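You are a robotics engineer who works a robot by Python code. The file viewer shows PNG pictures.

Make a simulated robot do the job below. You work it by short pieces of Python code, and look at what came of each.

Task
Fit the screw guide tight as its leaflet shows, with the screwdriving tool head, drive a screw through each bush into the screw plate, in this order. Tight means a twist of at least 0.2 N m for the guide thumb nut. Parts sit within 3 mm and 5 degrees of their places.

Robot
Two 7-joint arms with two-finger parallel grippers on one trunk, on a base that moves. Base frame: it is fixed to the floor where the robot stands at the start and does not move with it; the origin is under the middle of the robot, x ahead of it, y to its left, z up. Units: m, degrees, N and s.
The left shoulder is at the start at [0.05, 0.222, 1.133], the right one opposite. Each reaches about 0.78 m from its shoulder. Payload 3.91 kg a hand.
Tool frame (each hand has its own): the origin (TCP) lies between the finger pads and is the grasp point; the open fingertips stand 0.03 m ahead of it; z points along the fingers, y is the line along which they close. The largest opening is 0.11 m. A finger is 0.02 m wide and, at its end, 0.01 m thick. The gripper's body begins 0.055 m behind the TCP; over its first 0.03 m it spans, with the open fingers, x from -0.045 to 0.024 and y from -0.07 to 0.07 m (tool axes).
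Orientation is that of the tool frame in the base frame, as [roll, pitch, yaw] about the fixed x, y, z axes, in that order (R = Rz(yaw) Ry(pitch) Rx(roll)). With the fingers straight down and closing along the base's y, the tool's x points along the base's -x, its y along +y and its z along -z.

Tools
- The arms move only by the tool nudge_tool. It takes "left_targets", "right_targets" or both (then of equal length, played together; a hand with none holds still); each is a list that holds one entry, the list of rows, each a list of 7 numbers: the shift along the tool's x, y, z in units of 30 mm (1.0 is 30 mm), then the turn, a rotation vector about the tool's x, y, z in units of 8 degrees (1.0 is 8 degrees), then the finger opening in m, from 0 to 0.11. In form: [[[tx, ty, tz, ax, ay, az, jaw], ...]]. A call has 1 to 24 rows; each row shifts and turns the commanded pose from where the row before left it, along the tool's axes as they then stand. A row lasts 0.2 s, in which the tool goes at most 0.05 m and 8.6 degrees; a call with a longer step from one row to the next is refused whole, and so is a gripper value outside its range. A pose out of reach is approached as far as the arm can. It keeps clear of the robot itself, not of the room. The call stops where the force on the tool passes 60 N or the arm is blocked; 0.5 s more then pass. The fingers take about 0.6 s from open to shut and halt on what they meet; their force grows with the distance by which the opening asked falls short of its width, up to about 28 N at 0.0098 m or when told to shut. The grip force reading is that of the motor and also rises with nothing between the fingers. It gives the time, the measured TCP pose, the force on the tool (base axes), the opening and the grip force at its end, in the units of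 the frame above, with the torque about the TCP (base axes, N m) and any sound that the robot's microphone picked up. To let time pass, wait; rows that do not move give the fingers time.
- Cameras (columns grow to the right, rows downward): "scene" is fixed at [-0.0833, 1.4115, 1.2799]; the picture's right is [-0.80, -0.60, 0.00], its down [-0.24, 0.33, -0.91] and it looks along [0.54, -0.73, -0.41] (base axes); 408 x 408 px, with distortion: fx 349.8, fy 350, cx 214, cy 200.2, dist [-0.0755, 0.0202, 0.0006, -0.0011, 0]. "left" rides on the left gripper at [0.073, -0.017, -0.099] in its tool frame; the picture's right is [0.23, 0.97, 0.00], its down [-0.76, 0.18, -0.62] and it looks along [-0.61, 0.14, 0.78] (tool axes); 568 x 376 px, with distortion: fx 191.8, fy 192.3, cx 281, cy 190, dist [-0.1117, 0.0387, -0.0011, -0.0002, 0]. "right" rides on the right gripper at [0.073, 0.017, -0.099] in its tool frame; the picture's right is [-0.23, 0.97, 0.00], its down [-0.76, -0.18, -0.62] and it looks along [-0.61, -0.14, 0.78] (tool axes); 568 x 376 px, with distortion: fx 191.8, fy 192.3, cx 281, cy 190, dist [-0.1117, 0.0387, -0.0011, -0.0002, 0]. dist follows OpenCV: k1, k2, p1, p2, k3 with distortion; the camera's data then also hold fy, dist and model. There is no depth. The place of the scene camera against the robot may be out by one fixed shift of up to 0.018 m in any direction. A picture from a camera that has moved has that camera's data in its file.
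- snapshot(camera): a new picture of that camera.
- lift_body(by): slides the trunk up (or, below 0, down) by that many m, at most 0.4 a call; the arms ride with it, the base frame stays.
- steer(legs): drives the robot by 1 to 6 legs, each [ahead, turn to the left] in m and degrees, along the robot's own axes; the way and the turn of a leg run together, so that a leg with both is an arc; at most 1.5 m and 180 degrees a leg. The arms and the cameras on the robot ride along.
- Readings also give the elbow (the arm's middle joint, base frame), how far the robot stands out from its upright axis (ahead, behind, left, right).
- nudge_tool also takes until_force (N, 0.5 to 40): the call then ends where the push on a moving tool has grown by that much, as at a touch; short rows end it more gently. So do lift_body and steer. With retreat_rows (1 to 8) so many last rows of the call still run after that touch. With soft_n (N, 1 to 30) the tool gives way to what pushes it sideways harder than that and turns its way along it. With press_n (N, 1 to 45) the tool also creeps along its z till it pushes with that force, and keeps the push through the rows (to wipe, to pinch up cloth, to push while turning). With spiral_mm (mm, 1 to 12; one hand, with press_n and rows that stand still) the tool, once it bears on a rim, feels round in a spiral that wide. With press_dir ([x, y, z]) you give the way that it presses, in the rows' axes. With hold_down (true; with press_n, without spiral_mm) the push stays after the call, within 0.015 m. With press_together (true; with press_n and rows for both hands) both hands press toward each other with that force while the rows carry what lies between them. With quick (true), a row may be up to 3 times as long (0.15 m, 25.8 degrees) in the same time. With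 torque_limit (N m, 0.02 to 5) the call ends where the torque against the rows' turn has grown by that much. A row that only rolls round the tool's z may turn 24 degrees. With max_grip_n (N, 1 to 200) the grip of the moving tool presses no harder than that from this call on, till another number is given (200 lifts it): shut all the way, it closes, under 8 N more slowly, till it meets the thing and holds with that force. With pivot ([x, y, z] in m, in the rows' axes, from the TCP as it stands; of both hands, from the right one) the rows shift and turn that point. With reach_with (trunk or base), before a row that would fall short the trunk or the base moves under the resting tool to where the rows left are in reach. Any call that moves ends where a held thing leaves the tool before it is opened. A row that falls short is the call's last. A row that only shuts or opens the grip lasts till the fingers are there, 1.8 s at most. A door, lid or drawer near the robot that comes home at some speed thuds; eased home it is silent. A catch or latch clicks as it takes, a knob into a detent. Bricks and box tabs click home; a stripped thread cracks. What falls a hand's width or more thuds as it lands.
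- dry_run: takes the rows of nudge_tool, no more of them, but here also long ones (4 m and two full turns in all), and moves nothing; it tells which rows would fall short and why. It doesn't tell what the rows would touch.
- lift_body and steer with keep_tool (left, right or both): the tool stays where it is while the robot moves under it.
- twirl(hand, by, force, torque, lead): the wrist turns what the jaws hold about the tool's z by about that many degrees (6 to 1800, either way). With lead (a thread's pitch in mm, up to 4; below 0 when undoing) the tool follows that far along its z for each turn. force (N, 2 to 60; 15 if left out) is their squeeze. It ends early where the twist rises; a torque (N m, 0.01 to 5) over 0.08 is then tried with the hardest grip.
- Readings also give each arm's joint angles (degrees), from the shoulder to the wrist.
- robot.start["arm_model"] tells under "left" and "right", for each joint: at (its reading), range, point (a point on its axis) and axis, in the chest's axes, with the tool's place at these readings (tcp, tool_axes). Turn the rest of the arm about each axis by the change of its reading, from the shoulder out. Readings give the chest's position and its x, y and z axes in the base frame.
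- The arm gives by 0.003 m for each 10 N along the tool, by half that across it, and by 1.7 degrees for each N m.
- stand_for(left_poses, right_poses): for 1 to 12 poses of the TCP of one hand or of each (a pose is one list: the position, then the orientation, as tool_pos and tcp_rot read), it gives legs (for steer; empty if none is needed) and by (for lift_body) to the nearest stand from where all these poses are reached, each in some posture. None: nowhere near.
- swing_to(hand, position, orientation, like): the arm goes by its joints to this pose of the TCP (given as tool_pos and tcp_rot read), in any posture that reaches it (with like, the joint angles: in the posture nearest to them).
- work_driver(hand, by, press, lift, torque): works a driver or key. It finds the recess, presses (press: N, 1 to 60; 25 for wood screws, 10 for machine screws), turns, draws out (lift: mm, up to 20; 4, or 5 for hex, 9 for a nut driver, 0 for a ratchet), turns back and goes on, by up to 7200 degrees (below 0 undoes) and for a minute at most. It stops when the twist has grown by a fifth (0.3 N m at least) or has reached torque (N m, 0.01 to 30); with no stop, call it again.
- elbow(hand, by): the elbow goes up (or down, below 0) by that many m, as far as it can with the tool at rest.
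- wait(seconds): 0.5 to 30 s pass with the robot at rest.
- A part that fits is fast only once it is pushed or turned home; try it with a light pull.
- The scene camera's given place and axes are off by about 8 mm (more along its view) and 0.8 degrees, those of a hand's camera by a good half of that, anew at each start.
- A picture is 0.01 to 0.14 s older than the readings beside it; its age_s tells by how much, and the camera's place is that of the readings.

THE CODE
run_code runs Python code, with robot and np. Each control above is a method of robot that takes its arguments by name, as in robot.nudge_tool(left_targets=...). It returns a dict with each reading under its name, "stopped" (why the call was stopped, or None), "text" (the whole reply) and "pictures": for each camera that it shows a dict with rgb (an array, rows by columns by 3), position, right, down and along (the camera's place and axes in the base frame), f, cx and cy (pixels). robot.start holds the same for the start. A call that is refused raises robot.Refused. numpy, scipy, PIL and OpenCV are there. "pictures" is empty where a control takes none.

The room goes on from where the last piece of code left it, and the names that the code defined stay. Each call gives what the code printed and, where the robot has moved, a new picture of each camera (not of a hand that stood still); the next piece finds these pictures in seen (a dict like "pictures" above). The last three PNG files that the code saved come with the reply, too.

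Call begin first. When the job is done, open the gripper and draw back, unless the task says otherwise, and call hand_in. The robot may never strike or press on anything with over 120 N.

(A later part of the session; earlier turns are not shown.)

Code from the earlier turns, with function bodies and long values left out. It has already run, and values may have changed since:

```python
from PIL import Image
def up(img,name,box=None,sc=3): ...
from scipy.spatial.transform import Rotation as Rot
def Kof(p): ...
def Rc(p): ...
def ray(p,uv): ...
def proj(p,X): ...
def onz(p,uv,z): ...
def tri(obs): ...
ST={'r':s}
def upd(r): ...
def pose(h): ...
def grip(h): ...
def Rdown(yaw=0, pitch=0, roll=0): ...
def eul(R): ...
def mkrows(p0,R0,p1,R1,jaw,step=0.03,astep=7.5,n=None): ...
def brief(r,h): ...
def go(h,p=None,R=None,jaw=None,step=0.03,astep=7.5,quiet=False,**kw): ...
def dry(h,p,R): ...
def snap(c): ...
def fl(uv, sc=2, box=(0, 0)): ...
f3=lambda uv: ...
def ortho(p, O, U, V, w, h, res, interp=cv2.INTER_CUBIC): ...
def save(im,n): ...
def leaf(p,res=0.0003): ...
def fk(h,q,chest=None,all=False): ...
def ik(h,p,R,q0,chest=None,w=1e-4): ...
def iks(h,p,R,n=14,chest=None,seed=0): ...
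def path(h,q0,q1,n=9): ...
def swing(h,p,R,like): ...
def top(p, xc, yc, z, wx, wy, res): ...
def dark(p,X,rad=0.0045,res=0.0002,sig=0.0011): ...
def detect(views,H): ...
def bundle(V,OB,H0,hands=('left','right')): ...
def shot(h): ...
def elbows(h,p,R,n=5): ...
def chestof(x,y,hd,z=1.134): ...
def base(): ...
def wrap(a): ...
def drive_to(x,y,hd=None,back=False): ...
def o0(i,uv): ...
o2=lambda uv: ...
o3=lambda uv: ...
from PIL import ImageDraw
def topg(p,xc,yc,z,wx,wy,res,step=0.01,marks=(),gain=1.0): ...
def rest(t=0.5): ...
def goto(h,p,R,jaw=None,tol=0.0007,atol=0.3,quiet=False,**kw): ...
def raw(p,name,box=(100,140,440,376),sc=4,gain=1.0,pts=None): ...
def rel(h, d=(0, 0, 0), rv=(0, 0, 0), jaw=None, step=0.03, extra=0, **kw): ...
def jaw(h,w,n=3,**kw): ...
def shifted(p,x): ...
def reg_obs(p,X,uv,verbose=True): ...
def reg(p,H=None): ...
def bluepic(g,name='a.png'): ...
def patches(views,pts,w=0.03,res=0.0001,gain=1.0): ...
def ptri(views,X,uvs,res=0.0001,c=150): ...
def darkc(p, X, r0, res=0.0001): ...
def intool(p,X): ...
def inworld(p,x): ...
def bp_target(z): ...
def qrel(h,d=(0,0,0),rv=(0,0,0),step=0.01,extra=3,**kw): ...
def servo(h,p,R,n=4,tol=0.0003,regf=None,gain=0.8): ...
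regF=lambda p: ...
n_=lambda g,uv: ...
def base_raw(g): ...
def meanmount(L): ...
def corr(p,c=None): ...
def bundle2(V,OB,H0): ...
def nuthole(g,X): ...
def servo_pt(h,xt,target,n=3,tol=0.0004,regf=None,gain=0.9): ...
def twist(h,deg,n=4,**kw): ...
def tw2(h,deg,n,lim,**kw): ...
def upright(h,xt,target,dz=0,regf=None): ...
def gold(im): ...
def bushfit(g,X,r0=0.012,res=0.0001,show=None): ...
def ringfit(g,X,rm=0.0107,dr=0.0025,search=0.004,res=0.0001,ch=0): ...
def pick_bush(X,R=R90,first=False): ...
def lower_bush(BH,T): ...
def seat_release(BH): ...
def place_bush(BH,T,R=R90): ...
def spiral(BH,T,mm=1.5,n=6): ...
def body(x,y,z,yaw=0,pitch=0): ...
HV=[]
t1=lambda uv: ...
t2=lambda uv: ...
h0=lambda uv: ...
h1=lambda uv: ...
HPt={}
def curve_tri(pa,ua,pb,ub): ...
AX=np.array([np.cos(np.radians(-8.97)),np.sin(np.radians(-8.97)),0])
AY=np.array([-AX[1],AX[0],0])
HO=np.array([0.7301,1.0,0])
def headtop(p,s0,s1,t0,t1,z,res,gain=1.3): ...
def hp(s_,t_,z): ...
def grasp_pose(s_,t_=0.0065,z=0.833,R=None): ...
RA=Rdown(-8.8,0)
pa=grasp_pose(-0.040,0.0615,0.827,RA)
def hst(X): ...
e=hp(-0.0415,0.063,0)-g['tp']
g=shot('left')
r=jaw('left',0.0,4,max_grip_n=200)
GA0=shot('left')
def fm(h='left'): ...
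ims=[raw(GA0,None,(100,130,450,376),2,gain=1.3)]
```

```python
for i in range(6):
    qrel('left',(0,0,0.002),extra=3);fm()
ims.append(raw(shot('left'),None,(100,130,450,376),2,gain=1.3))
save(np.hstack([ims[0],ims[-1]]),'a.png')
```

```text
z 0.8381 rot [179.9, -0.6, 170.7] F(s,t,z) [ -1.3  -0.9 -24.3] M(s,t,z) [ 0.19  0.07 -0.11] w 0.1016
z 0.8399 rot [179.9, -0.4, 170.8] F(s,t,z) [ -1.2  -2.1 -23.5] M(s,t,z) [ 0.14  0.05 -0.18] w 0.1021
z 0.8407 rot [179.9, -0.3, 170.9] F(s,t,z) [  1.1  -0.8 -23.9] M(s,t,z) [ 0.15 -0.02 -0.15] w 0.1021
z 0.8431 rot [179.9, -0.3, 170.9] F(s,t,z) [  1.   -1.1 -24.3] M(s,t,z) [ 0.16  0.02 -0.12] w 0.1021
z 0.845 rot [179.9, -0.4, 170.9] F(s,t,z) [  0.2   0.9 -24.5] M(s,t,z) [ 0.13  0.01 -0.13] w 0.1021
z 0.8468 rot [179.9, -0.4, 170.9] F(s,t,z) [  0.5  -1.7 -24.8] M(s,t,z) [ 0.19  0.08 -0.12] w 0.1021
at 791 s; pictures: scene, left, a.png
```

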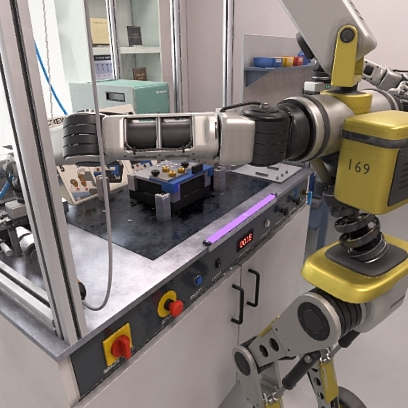

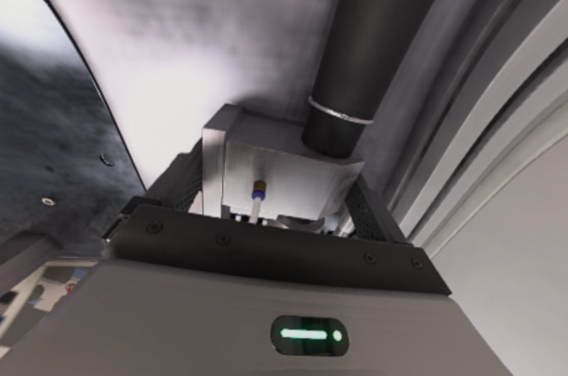

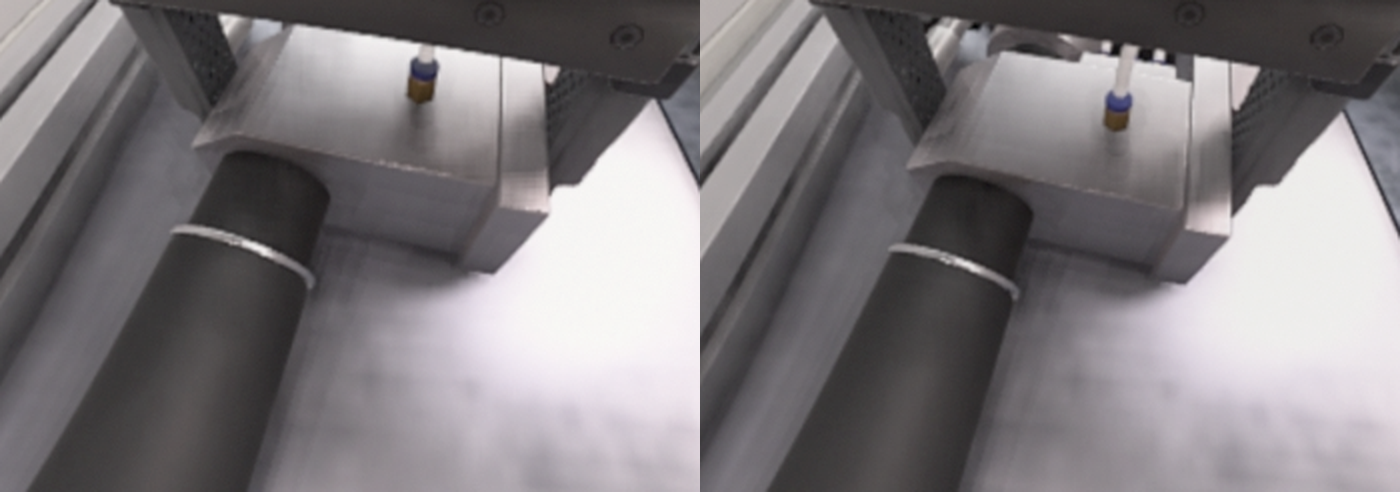

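```python
qrel('left',(0,0,-0.010),step=0.003);fm()
r=jaw('left',0.11,3)
r=qrel('left',(0,0,0.075),step=0.012)
RD=Rdown(-8.8,0)
print(hst(HPt['red']))
pd=grasp_pose(-0.125,0.087,0.827,RD);print(pd)
elbows('left',pd+[0,0,0.07],RD,n=3)
elbows('left',pd,RD,n=2)
elbows('left',grasp_pose(-0.080,0.087,0.827,RD),RD,n=2)
```

```text
z 0.8468 rot [179.9, -0.4, 170.9] F(s,t,z) [-0.5  1.6 -1.2] M(s,t,z) [ 0.14  0.25 -0.19] w 0.1021
left t 793.4 pos [0.7005, 1.0694, 0.8463] rot [-179.7, -0.2, 171.0] F [0.5, -0.2, 0.3] M [0.01, 0.02, 0.0] w 0.1097 gf 0.0 stop: None
    left joints allow a turn about the tool's z of: [160.0, -180.0] | stops so far: 1
[-0.1932  0.0852  0.8542]
[0.6202 1.1054 0.837 ]
[ 104.   75. -116.   68.   98.  -80.    1.] 0.0 elb [0.378 1.117 1.154] wr [0.661 1.088 1.105]
[ 106.   85. -116.   78.   93.  -80.    3.] 0.0 elb [0.338 1.142 1.144] wr [0.62  1.105 1.097]
[  96.   81. -120.   74.   98.  -67.    1.] 0.0 elb [0.355 1.133 1.137] wr [0.62  1.105 1.027]
[  92.   71. -119.   60.  105.  -67.   -4.] 0.0 elb [0.397 1.102 1.134] wr [0.665 1.098 1.027]
at 796 s; pictures: scene, left
```

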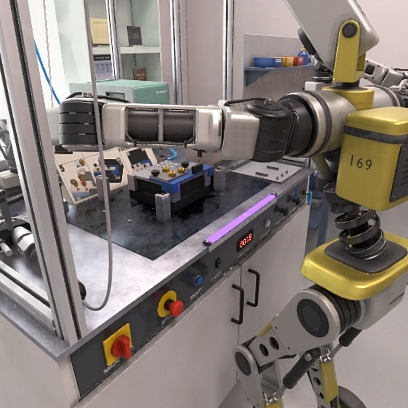

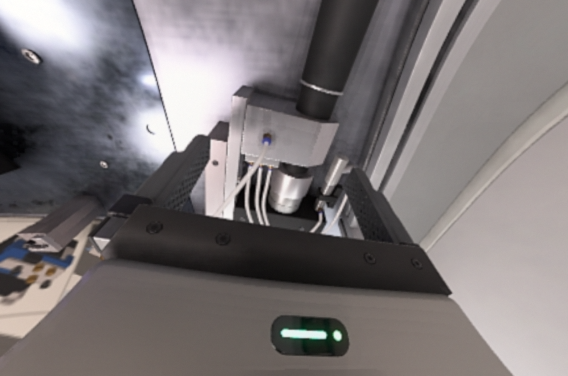

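```python
RB=Rdown(-8.8,32)
pb=grasp_pose(0.121,0.0,0.833,RB);print(pb)
elbows('left',pb-RB[:,2]*0.07,RB,n=3);elbows('left',pb,RB,n=2)
r=go('left',(0.74,1.02,0.95),Rdown(-8.8,15),jaw=0.06,step=0.02,quiet=True)
r=go('left',(0.90,1.0,0.96),Rdown(-8.8,45),step=0.02,until_force=4);print(r['left_joint angles'],r['left_elbow'])
rest();g=shot('left');HV.append(g);print(hst(g['position']))
save(headtop(g,0.06,0.36,-0.11,0.17,0.835,0.00022),'a.png')
raw(g,'b.png',(130,170,420,376),5,gain=1.2)
```

```text
[0.8444 0.9819 0.8415]
[  98.   64. -114.   59.  101.  -62.    3.] 0.0 elb [0.423 1.076 1.153] wr [0.703 1.037 1.094]
[  93.   60. -113.   59.   97.  -42.   10.] 0.0 elb [0.437 1.06  1.141] wr [0.708 1.003 1.062]
[  79.   45. -106.   32.  111.  -39.   -8.] 0.0 elb [0.47  0.996 1.091] wr [0.745 0.997 1.003]
left t 802.4 pos [0.8519, 1.01, 0.9571] rot [180.0, 36.8, 170.9] F [-3.0, 0.8, 1.5] M [-0.09, -0.16, -0.03] w 0.0601 gf 0.2 stop: stopped in row 7 (left hand): the force on the tool changed by as much as was asked; the commanded pose now lies on the row's line, as far along as the tool got
    left joints allow a turn about the tool's z of: [160.0, -180.0] | stops so far: 1 | stopped in row 7 (left hand): the force on the tool changed by as much as was asked; the commanded pose now lies on the row's line, as far along as the tool got
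[93.6, 54.4, -105.1, 42.3, 103.3, -46.6, -4.6] [0.4495, 1.0389, 1.1395]
[-0.0011  0.0108  0.9924]
at 803 s; pictures: scene, left, a.png, b.png
```

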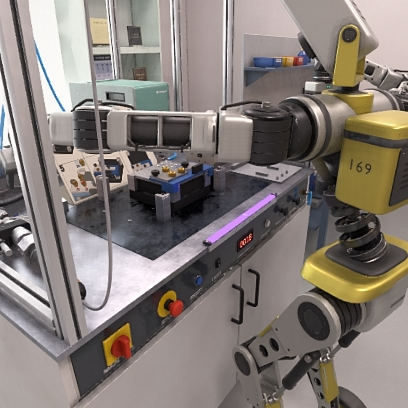

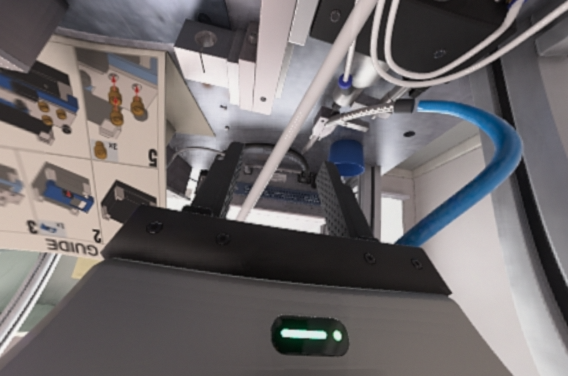

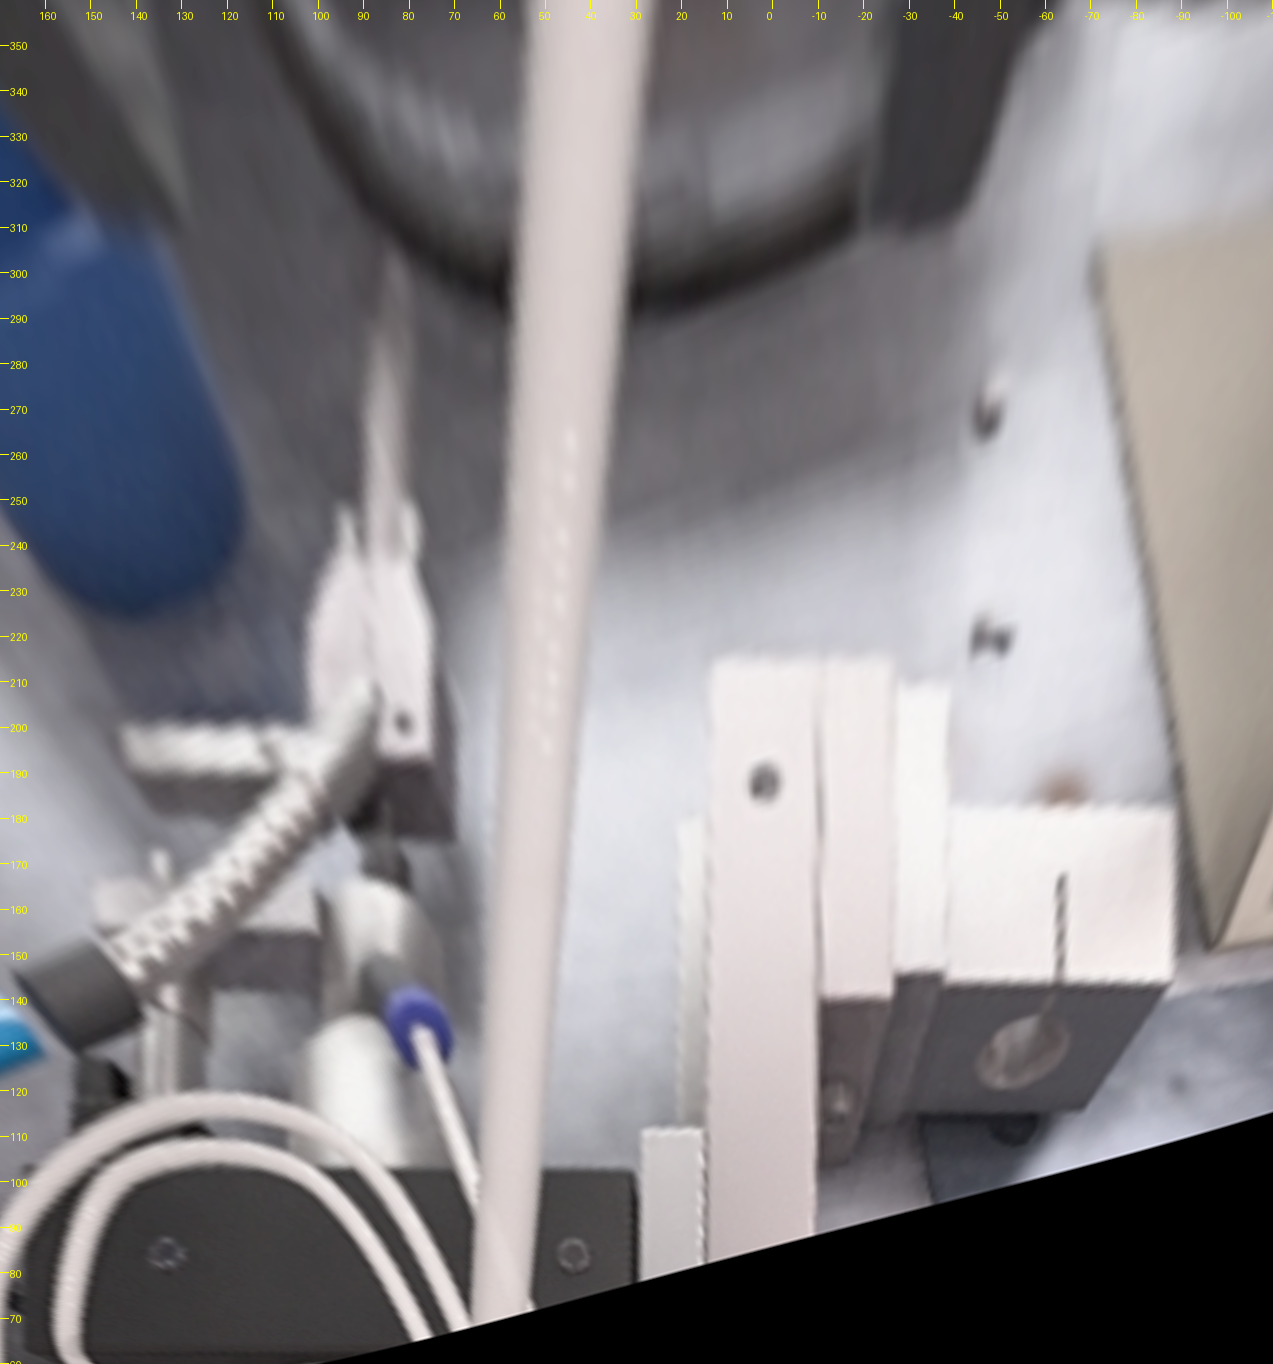

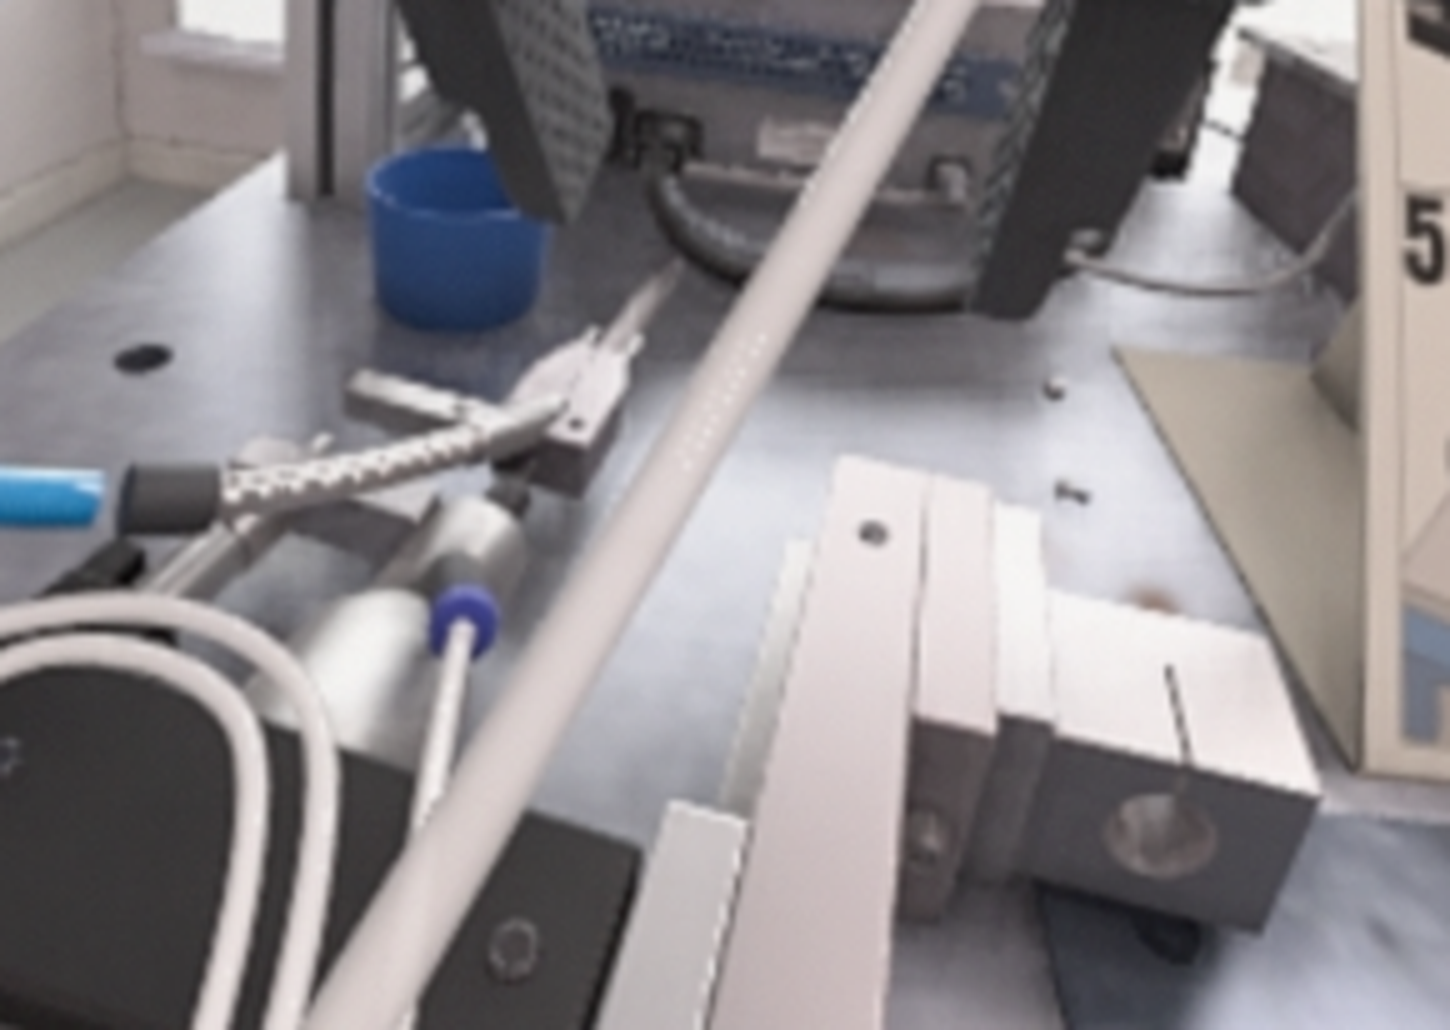

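```python
h5=lambda uv:(HV[5],np.array(fl(uv,5,(130,170))))
print(len(HV))
F3={'cube near right top':[h5((1320,797)),h1((1056,597)),h0((1192,355))],
'cube far right top':[h5((1253,630)),h1((1098,516))],
'cube near right bottom':[h5((1258,935)),h1((1062,698)),h0((1180,408))],
'cube near left top':[h5((1057,738)),h1((913,541)),h0((1095,300))],
'bar far left':[h5((842,455)),h1((883,408)),h0((1066,184))],
'bar hole':[h5((874,533)),h1((867,444)),h0((1055,215))],
'adapter near':[h5((918,718)),h1((821,526)),h0((1028,277))],
'plate far left':[h5((671,801)),h1((684,545)),h0((921,272))],
'tip':[h5((680,262)),h1((900,316)),h0((1063,97))],
}
for k,ob in F3.items():
    X,e=tri(ob);print(k,hst(X)*1000,np.abs(np.array(e)).max())
r=go('left',(0.74,1.02,0.95),Rdown(-8.8,20),step=0.015)
r=go('left',(0.66,0.98,0.95),Rdown(-8.8,20),step=0.02)
r=go('left',(0.70,0.90,0.94),Rdown(-8.8,35),step=0.02,jaw=0.11)
print(r['left_joint angles'],r['left_elbow'])
```

```text
6
cube near right top [140.6392 -84.8353 839.5736] 1.5
cube far right top [178.6479 -82.9885 839.8667] 0.6
cube near right bottom [141.2283 -84.7529 802.477 ] 1.6
cube near left top [141.3333 -37.247  840.8614] 3.1
bar far left [197.1055  12.5795 848.6367] 0.7
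bar hole [172.0908   2.4141 849.3423] 0.9
adapter near [130.3634 -10.231  847.2137] 1.0
plate far left [103.9157  27.2271 846.7779] 1.2
tip [311.397   85.1055 827.7054] 0.9
left t 805.1 pos [0.742, 1.0164, 0.9523] rot [179.8, 19.4, 171.3] F [-0.8, 0.3, 0.3] M [0.0, 0.01, -0.02] w 0.0601 gf 0.1 stop: None
    left joints allow a turn about the tool's z of: [180.0, -160.0] | stops so far: 1
left t 807.4 pos [0.6609, 0.9756, 0.9505] rot [180.0, 19.8, 171.7] F [-0.4, -0.4, 0.2] M [-0.01, 0.0, 0.01] w 0.0601 gf 0.0 stop: stopped in row 5 (left hand): the arm was blocked; the commanded pose is now the measured one
    left joints allow a turn about the tool's z of: [200.0, -140.0] | the left forearm leant on something, up to 42 N | hardest press of base, trunk or arm so far: 38 N | stops so far: 2 | stopped in row 5 (left hand): the arm was blocked; the commanded pose is now the measured one
left t 808.6 pos [0.6782, 0.9477, 0.9481] rot [179.9, 25.6, 171.6] F [-0.8, 0.2, -0.1] M [-0.03, 0.0, -0.03] w 0.1098 gf 0.0 stop: stopped in row 4 (left hand): the arm was blocked; the commanded pose is now the measured one
    left joints allow a turn about the tool's z of: [200.0, -130.0] | the left forearm leant on something, up to 46 N | hardest press of base, trunk or arm so far: 44 N | stops so far: 3 | stopped in row 4 (left hand): the arm was blocked; the commanded pose is now the measured one
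[106.2, 78.8, -112.1, 100.0, 77.6, -61.9, 35.2] [0.3632, 1.127, 1.147]
at 809 s; hardest press of base, trunk or arm so far: 44 N; pictures: scene, left
```

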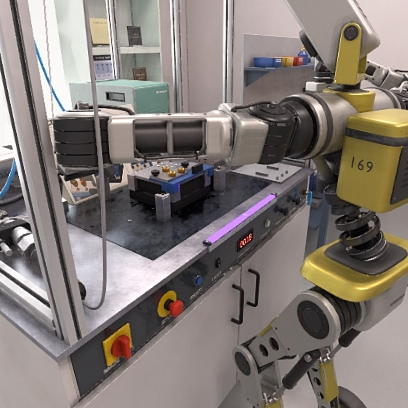

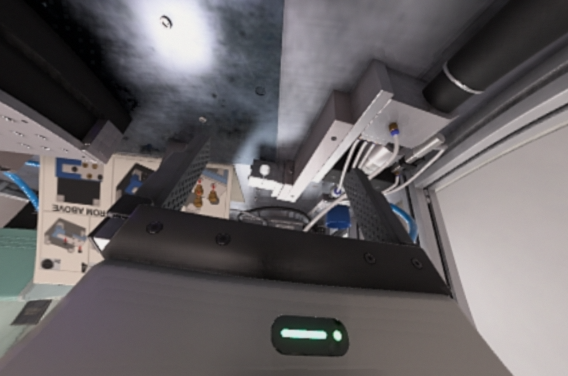

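```python
POSTS=[(0.380,0.420,1.168,1.208),(0.396,0.437,-0.010,0.031),(0.82,0.88,1.17,1.215)]
def clearance(pts,P=None):
    segs=[(pts[1],pts[3],0.06),(pts[3],pts[5],0.055)]
    if P is not None: segs.append((pts[5],P,0.07))
    m=9
    for a,b,rad in segs:
        X=a+np.linspace(0,1,15)[:,None]*(b-a)
        for x0,x1,y0,y1 in POSTS:
            d=np.hypot(np.maximum(0,np.maximum(x0-X[:,0],X[:,0]-x1)),np.maximum(0,np.maximum(y0-X[:,1],X[:,1]-y1))).min()-rad;m=min(m,d)
    return m
def pathcheck(h,p,R,n=6):
    p0,R0=pose(h);q=np.array(ST['r'][h+'_joint angles']);rv=Rot.from_matrix(R0.T@R).as_rotvec();out=[]
    for a in np.linspace(0,1,n):
        q,e=ik(h,p0+(np.array(p)-p0)*a,R0@Rot.from_rotvec(rv*a).as_matrix(),q);P,_,pts=fk(h,q,all=True);out.append(clearance(pts,P))
    return np.array(out)
_go=go
def go(h,p=None,R=None,jaw=None,check=True,**kw):
    p0,R0=pose(h);p=p0 if p is None else p;R=R0 if R is None else R
    if check:
        c=pathcheck(h,p,R)
        if c[1:].min()<min(0.02,c[0]): raise RuntimeError('post clearance %s'%c)
    r=_go(h,p,R,jaw,**kw)
    if 'leant' in r['text'] or 'blocked' in r['text']: brief(r,h);raise RuntimeError('arm contact')
    return r
print(pathcheck('left',(0.76,0.92,0.96),Rdown(-8.8,25)))
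r=_go('left',(0.76,0.92,0.96),Rdown(-8.8,25),step=0.012);print(r['left_joint angles'],r['left_elbow'])
```

```text
[-0.0127 -0.0061  0.0047  0.0164  0.0291  0.0431]
left t 809.5 pos [0.6838, 0.9476, 0.9465] rot [-180.0, 25.5, 171.6] F [0.3, -0.4, -0.1] M [0.03, -0.01, 0.01] w 0.1098 gf 0.1 stop: stopped in row 2 (left hand): the arm was blocked; the commanded pose is now the measured one
    left joints allow a turn about the tool's z of: [200.0, -130.0] | the left forearm leant on something, up to 36 N | hardest press of base, trunk or arm so far: 44 N | stops so far: 4 | stopped in row 2 (left hand): the arm was blocked; the commanded pose is now the measured one
[105.9, 77.7, -111.8, 98.5, 78.2, -61.6, 34.7] [0.3646, 1.1245, 1.1508]
at 809 s; hardest press of base, trunk or arm so far: 44 N; pictures: scene, left
```

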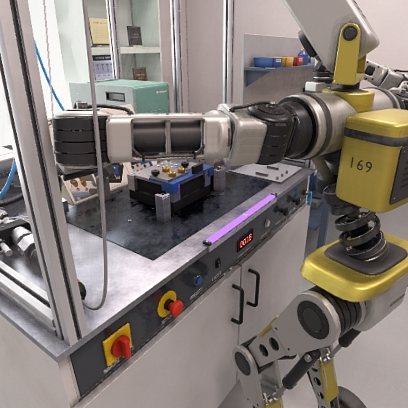

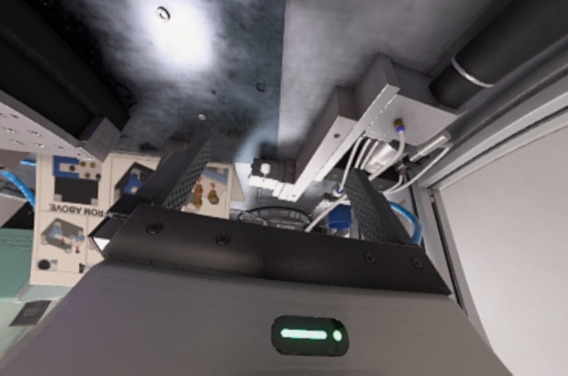

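```python
r=rest();print(r['text'])
Sp=snap('scene');P,RR,pts=fk('left',r['left_joint angles'],all=True);print(pts)
im=Image.fromarray(Sp['rgb'][60:330,0:220]).resize((1100,1350),Image.LANCZOS);d=ImageDraw.Draw(im)
for X in list(pts[[1,3,5]])+[(x,y,1.15) for x in(0.38,0.42) for y in (1.168,1.208)]:
    u,v=proj(Sp,X);u=u*5+2;v=(v-60)*5+2;d.ellipse([u-4,v-4,u+4,v+4],outline=(255,0,0))
im.save('a.png')
for uv in [(53,130),(60,190),(20,130),(28,190)]:
    o,dd=ray(Sp,uv);print(uv,o+dd*(0.38-o[0])/dd[0],o+dd*(0.42-o[0])/dd[0])
```

```text
t: 810.0
left_tool_pos: [0.6837, 0.9476, 0.9464]
left_tcp_rot: [-180.0, 25.5, 171.6]
left_force: [0.2, -0.1, -0.1]
left_mean force: [-0.09, 0.28, -0.19]
left_moment: [-0.01, -0.01, -0.01]
left_grip_width: 0.1098
left_gripper_force: 0.1
left_joint angles: [105.9, 77.7, -111.8, 98.5, 78.1, -61.6, 34.7]
left_elbow: [0.3646, 1.1245, 1.1508]
right_tool_pos: [0.3063, 0.2882, 1.0789]
right_tcp_rot: [180.0, -0.1, 161.1]
right_force: [0.2, 0.5, -0.2]
right_mean force: [-0.07, -0.17, -0.32]
right_moment: [-0.04, -0.02, -0.04]
right_grip_width: 0.1101
right_gripper_force: 0.1
right_joint angles: [103.3, 71.8, -76.8, 119.7, -72.8, 110.1, -128.2]
right_elbow: [0.075, 0.1606, 1.1654]
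the left forearm leant on something, up to 14 N
trunk travel left (down, up): [-0.377, 0.106]
robot x, y, heading: [0.0797, 0.6835, -18.7]
stands out: [0.519, 0.293, 0.567, 0.566]
chest position: [0.0808, 0.6823, 1.1347]
chest axes: [[0.9477, -0.3191, 0.0003], [0.3191, 0.9477, 0.0018], [-0.0008, -0.0016, 1.0]]
hardest press of base, trunk or arm so far: 44 N
stops so far: 4
[[0.1785 0.8159 1.135 ]
 [0.1991 0.8769 1.1351]
 [0.2443 0.9538 1.1405]
 [0.3669 1.123  1.1508]
 [0.451  1.0814 1.141 ]
 [0.6029 0.96   1.1182]
 [0.6265 0.9566 1.0686]]
(53, 130) [0.38   1.1625 1.1741] [0.42   1.141  1.1649]
(60, 190) [0.38   1.1684 1.0858] [0.42   1.1474 1.069 ]
(20, 130) [0.38   1.2075 1.1827] [0.42   1.1899 1.1743]
(28, 190) [0.38   1.2142 1.1011] [0.42   1.1971 1.0856]
at 810 s; hardest press of base, trunk or arm so far: 44 N; pictures: scene, a.png
```

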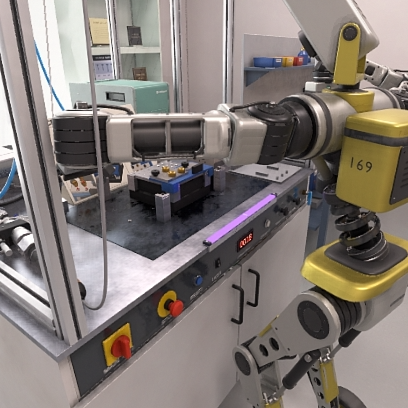

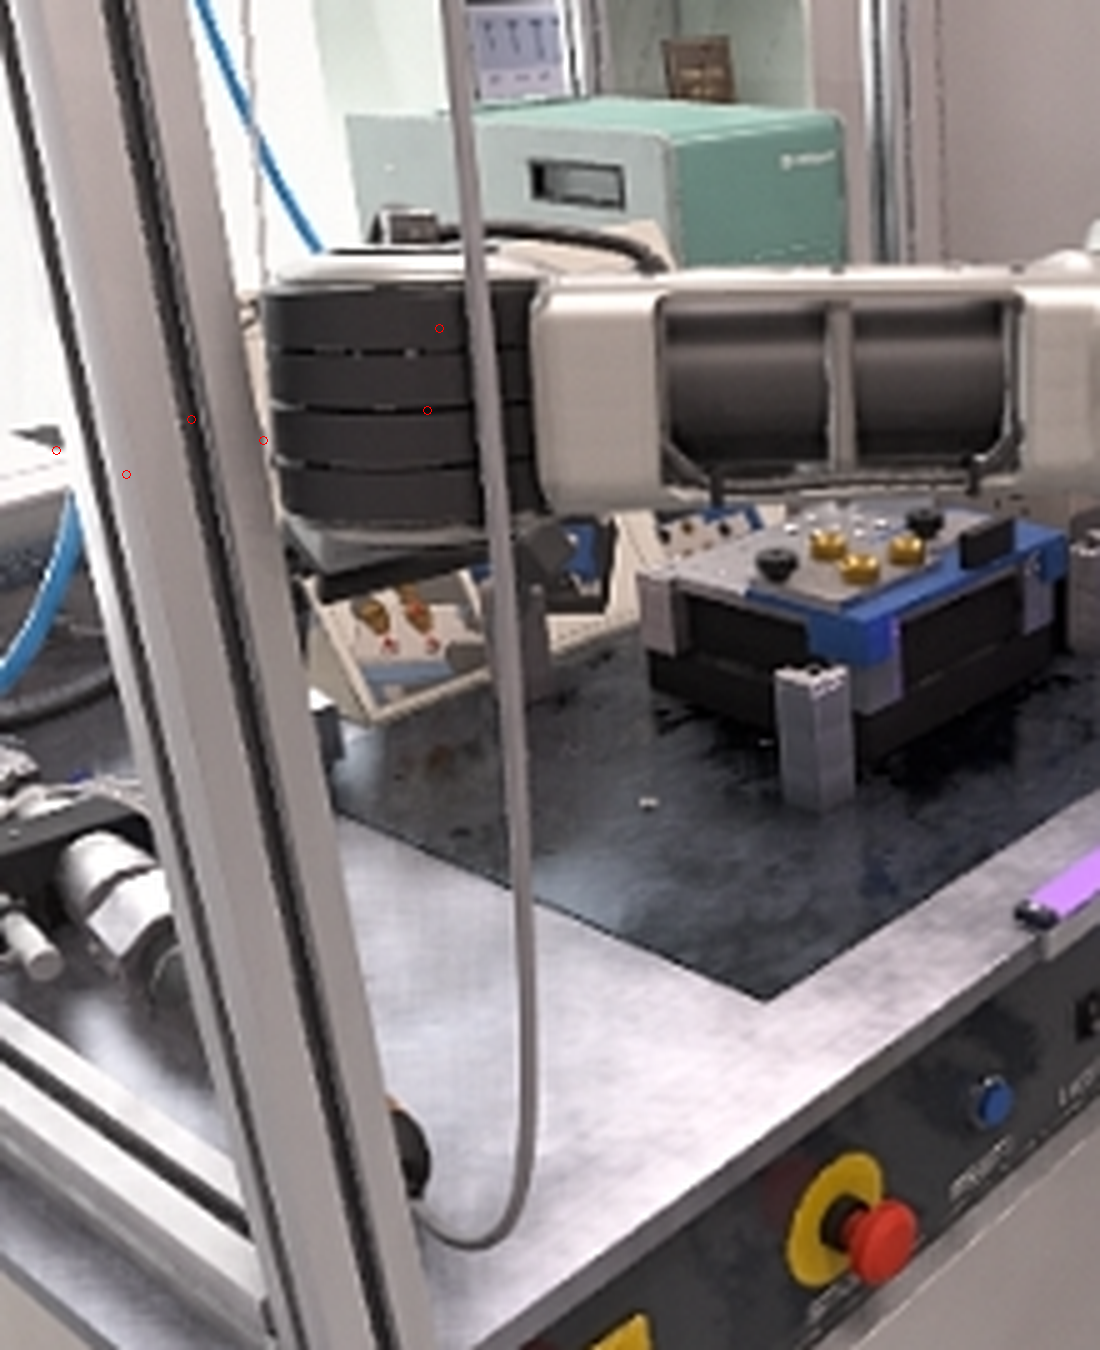

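```python
r=upd(robot.steer(legs=[[-0.07,0]],keep_tool='left'));brief(r,'left');print(r['robot x, y, heading'],r['left_joint angles'],r['left_elbow'])
r=rest();brief(r,'left')
```

```text
left t 812.1 pos [0.685, 0.9483, 0.9457] rot [-180.0, 25.5, 171.6] F [0.1, 0.6, 0.2] M [0.02, 0.0, 0.03] w 0.1098 gf 0.1 stop: None
    the left forearm leant on something, up to 18 N | hardest press of base, trunk or arm so far: 44 N | stops so far: 4
[0.0129, 0.7067, -18.7] [101.1, 64.2, -109.2, 79.9, 84.3, -58.9, 28.9] [0.3553, 1.0978, 1.1554]
left t 812.6 pos [0.6846, 0.9485, 0.946] rot [-180.0, 25.5, 171.6] F [0.0, -0.4, 1.0] M [0.0, 0.0, 0.02] w 0.1098 gf 0.0 stop: None
    hardest press of base, trunk or arm so far: 44 N | stops so far: 4
at 813 s; hardest press of base, trunk or arm so far: 44 N; pictures: scene, right
```

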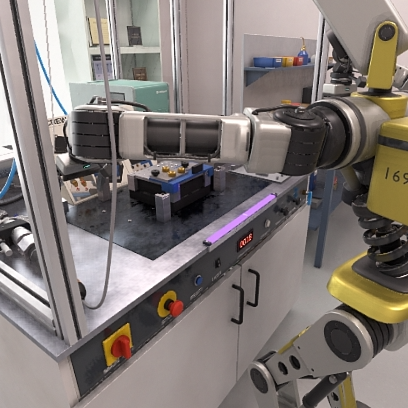

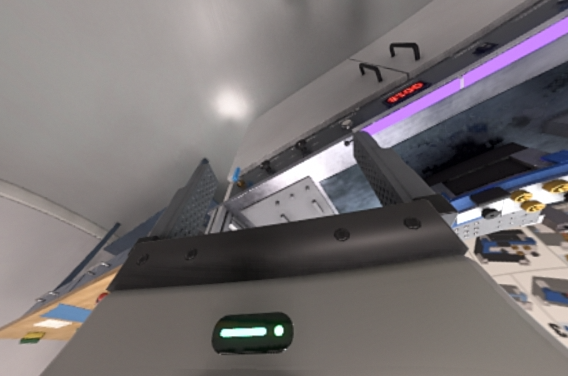

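```python
pn=grasp_pose(-0.0785,0.087,0.827,RD)
print(pathcheck('left',(0.68,1.03,0.95),Rdown(-8.8,5)))
r=go('left',(0.69,1.03,0.95),Rdown(-8.8,3),jaw=0.052,step=0.012);print(r['left_joint angles'],r['left_elbow'])
print(pathcheck('left',pn+[0,0,0.06],RD))
r=go('left',pn+[0,0,0.06],RD,step=0.01,until_force=5);print(r['left_joint angles'],r['left_elbow'])
rest();g=shot('left');print(hst(g['tp']),hst(g['position']))
save(np.hstack([headtop(g,-0.17,0.0,0.0,0.15,zz,0.0002) for zz in (0.852,0.827)]),'a.png')
```

```text
[0.0124 0.0139 0.0166 0.0211 0.0278 0.038 ]
left t 814.4 pos [0.6901, 1.0314, 0.9484] rot [-179.8, 2.9, 171.0] F [0.5, 0.2, 0.1] M [-0.01, -0.01, 0.03] w 0.0517 gf 0.1 stop: None
    left joints allow a turn about the tool's z of: [170.0, -170.0] | hardest press of base, trunk or arm so far: 44 N | stops so far: 4
[96.9, 51.9, -105.9, 41.1, 101.0, -83.4, -2.2] [0.3936, 1.0472, 1.1528]
[0.0607 0.0554 0.0509 0.0473 0.0447 0.0431]
left t 818.8 pos [0.6656, 1.0963, 0.8999] rot [179.8, 0.6, 171.6] F [0.6, 0.0, -0.2] M [0.01, -0.02, 0.04] w 0.0517 gf 0.1 stop: None
    left joints allow a turn about the tool's z of: [160.0, -180.0] | hardest press of base, trunk or arm so far: 44 N | stops so far: 4
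[90.0, 57.0, -104.5, 38.1, 101.4, -80.6, -9.6] [0.3777, 1.073, 1.1305]
[-0.079   0.0849  0.9002] [-0.1546  0.0658  0.9995]
at 820 s; hardest press of base, trunk or arm so far: 44 N; pictures: scene, left, a.png
```

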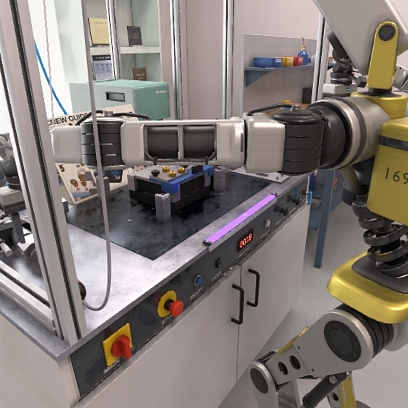

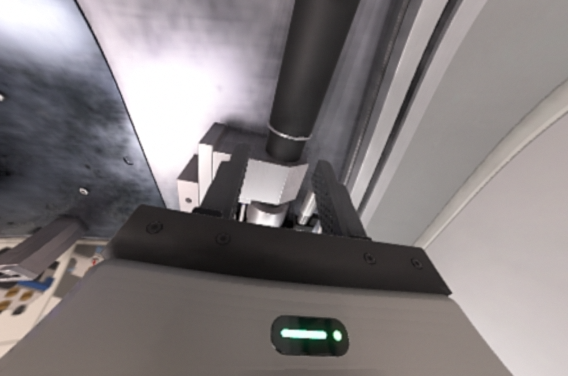

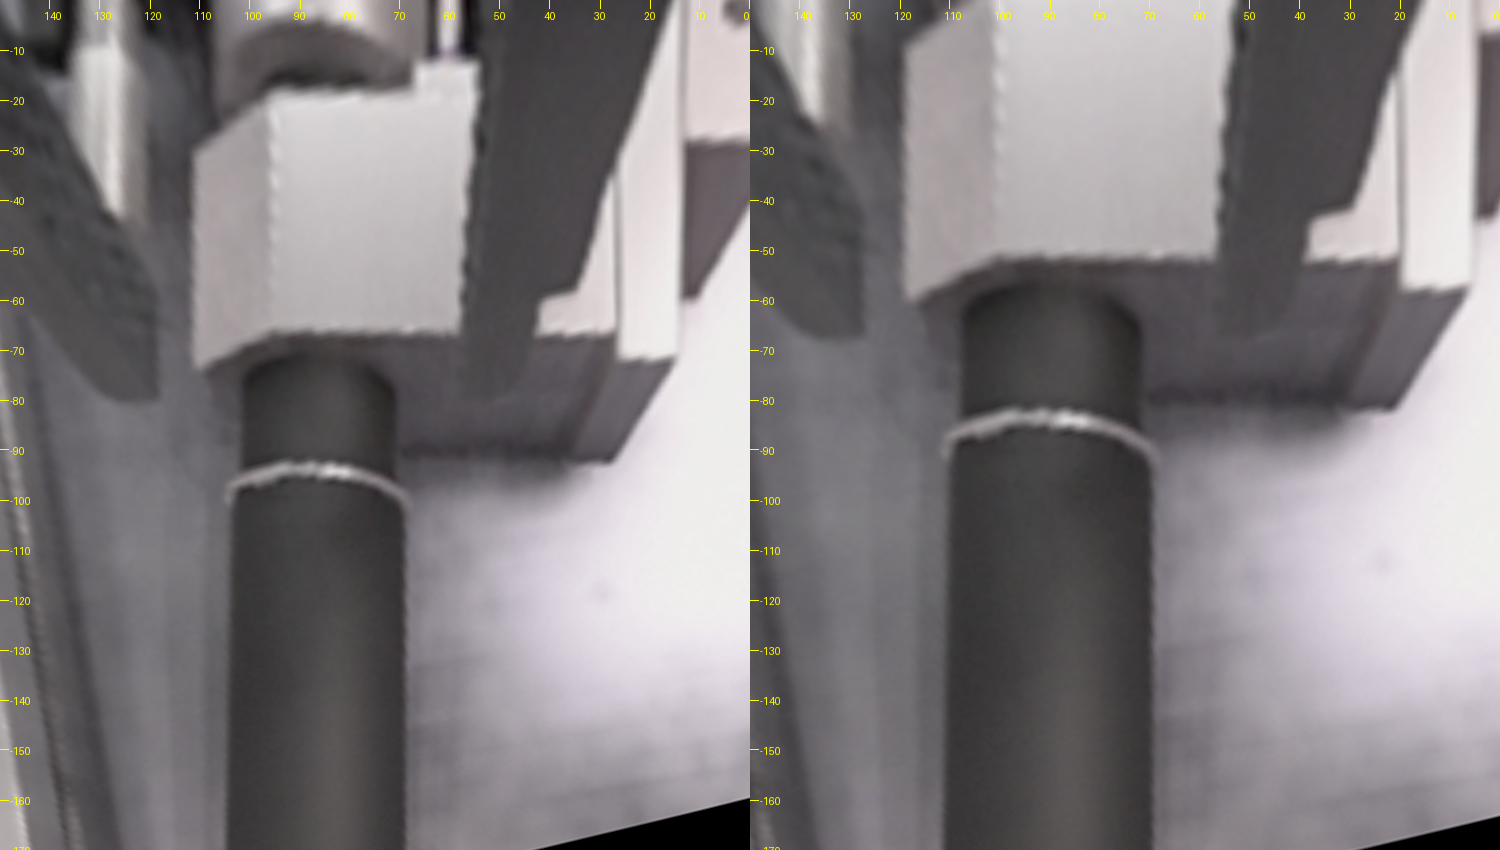

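```python
tgt=hp(-0.0785,0.0895,0)
e=tgt-g['tp'];qrel('left',(e[0],e[1],-0.012),rv=np.degrees(Rot.from_matrix(RD@g['tR'].T).as_rotvec()),step=0.006)
g=shot('left');print(hst(g['tp']),eul(g['tR']))
r=rel('left',(0,0,0.8385-g['tp'][2]),step=0.003,until_force=3)
rest();g=shot('left');print(hst(g['tp']))
raw(g,'a.png',(100,130,450,376),4,gain=1.4)
```

```text
[-0.0781  0.09    0.8873] [np.float64(-179.87118804198323), np.float64(-0.5930145641517753), np.float64(171.04891210843644)]
left t 824.7 pos [0.6662, 1.1019, 0.8363] rot [-179.9, -0.6, 171.0] F [-0.3, -0.9, 0.1] M [-0.03, 0.02, 0.0] w 0.0517 gf 0.1 stop: None
    left joints allow a turn about the tool's z of: [150.0, -190.0] | hardest press of base, trunk or arm so far: 44 N | stops so far: 4
[-0.0786  0.0904  0.8371]
at 825 s; hardest press of base, trunk or arm so far: 44 N; pictures: scene, left, a.png
```

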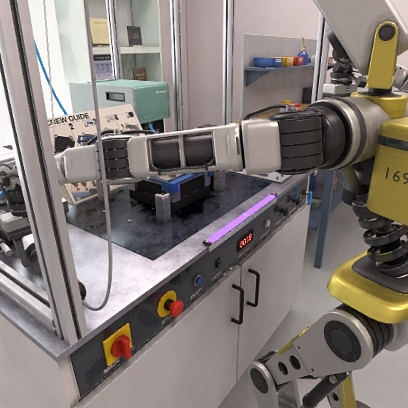

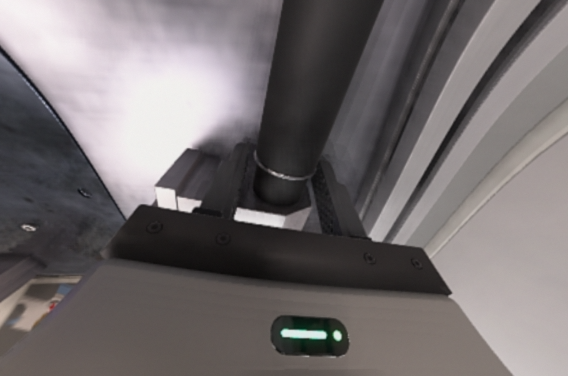

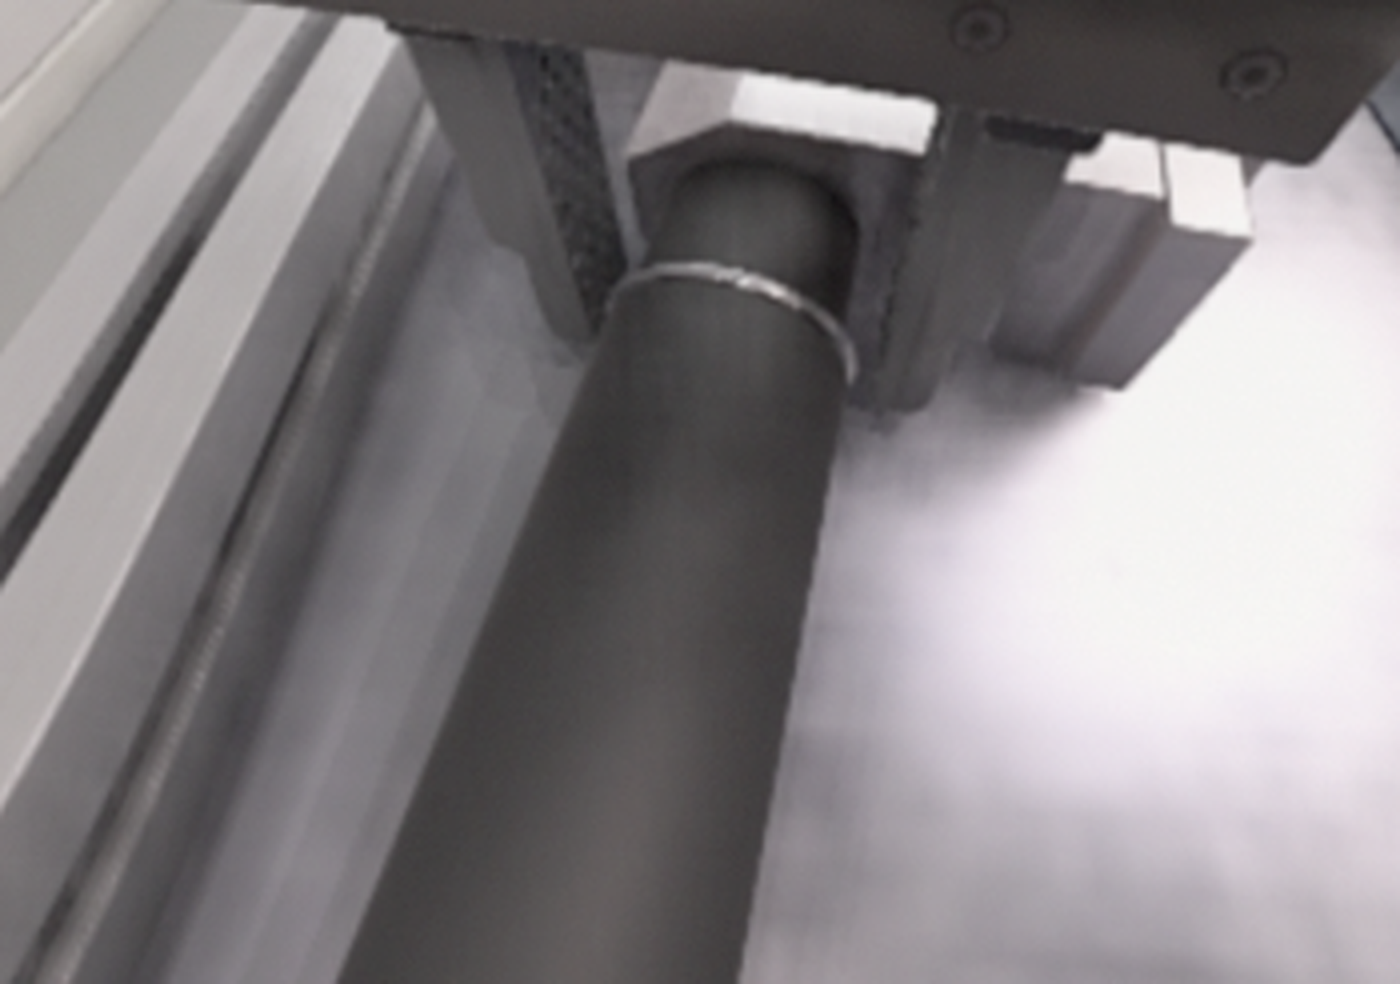

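```python
r=jaw('left',0.0,4,max_grip_n=200)
GN0=shot('left');ims=[raw(GN0,None,(150,130,400,376),3,gain=1.4)]
for i in range(9):
    qrel('left',(0,0,0.0025),extra=3);fm()
g=shot('left');ims.append(raw(g,None,(150,130,400,376),3,gain=1.4))
save(np.hstack(ims),'a.png')
```

```text
left t 826.4 pos [0.6672, 1.1014, 0.8371] rot [-179.8, -0.6, 171.0] F [-0.2, -2.2, -0.4] M [0.16, -0.02, 0.03] w 0.0373 gf 28.1 stop: None
    left joints allow a turn about the tool's z of: [150.0, -190.0] | hardest press of base, trunk or arm so far: 44 N | stops so far: 4
z 0.8371 rot [-179.8, -0.5, 171.0] F(s,t,z) [ 3.  -2.1 -6.9] M(s,t,z) [ 0.03 -0.02  0.01] w 0.0373
z 0.8371 rot [-179.8, -0.5, 171.0] F(s,t,z) [  3.2  -2.6 -10.7] M(s,t,z) [ 0.2  -0.12  0.1 ] w 0.0373
z 0.8371 rot [-179.8, -0.5, 171.0] F(s,t,z) [  2.3  -3.  -15. ] M(s,t,z) [ 0.07 -0.15  0.05] w 0.0373
z 0.8378 rot [-179.8, -0.5, 170.9] F(s,t,z) [  4.6  -1.6 -18.7] M(s,t,z) [-0.12 -0.26 -0.05] w 0.0373
z 0.8372 rot [-179.7, -0.6, 170.8] F(s,t,z) [  3.1  -1.  -22.5] M(s,t,z) [ 0.   -0.27 -0.06] w 0.0373
z 0.8427 rot [-179.7, -0.5, 170.9] F(s,t,z) [ -0.5  -0.2 -22.1] M(s,t,z) [ 0.02 -0.2  -0.08] w 0.0373
z 0.8518 rot [-179.9, -0.3, 171.1] F(s,t,z) [  3.6  -0.9 -23.1] M(s,t,z) [-0.02 -0.25 -0.01] w 0.0377
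z 0.854 rot [-179.8, -0.4, 170.8] F(s,t,z) [  2.1  -0.7 -23.4] M(s,t,z) [-0.02 -0.28 -0.05] w 0.0377
z 0.8564 rot [-179.9, -0.4, 170.9] F(s,t,z) [  2.3  -0.5 -22.6] M(s,t,z) [ 0.   -0.22 -0.02] w 0.0377
at 835 s; hardest press of base, trunk or arm so far: 44 N; pictures: scene, left, a.png
```

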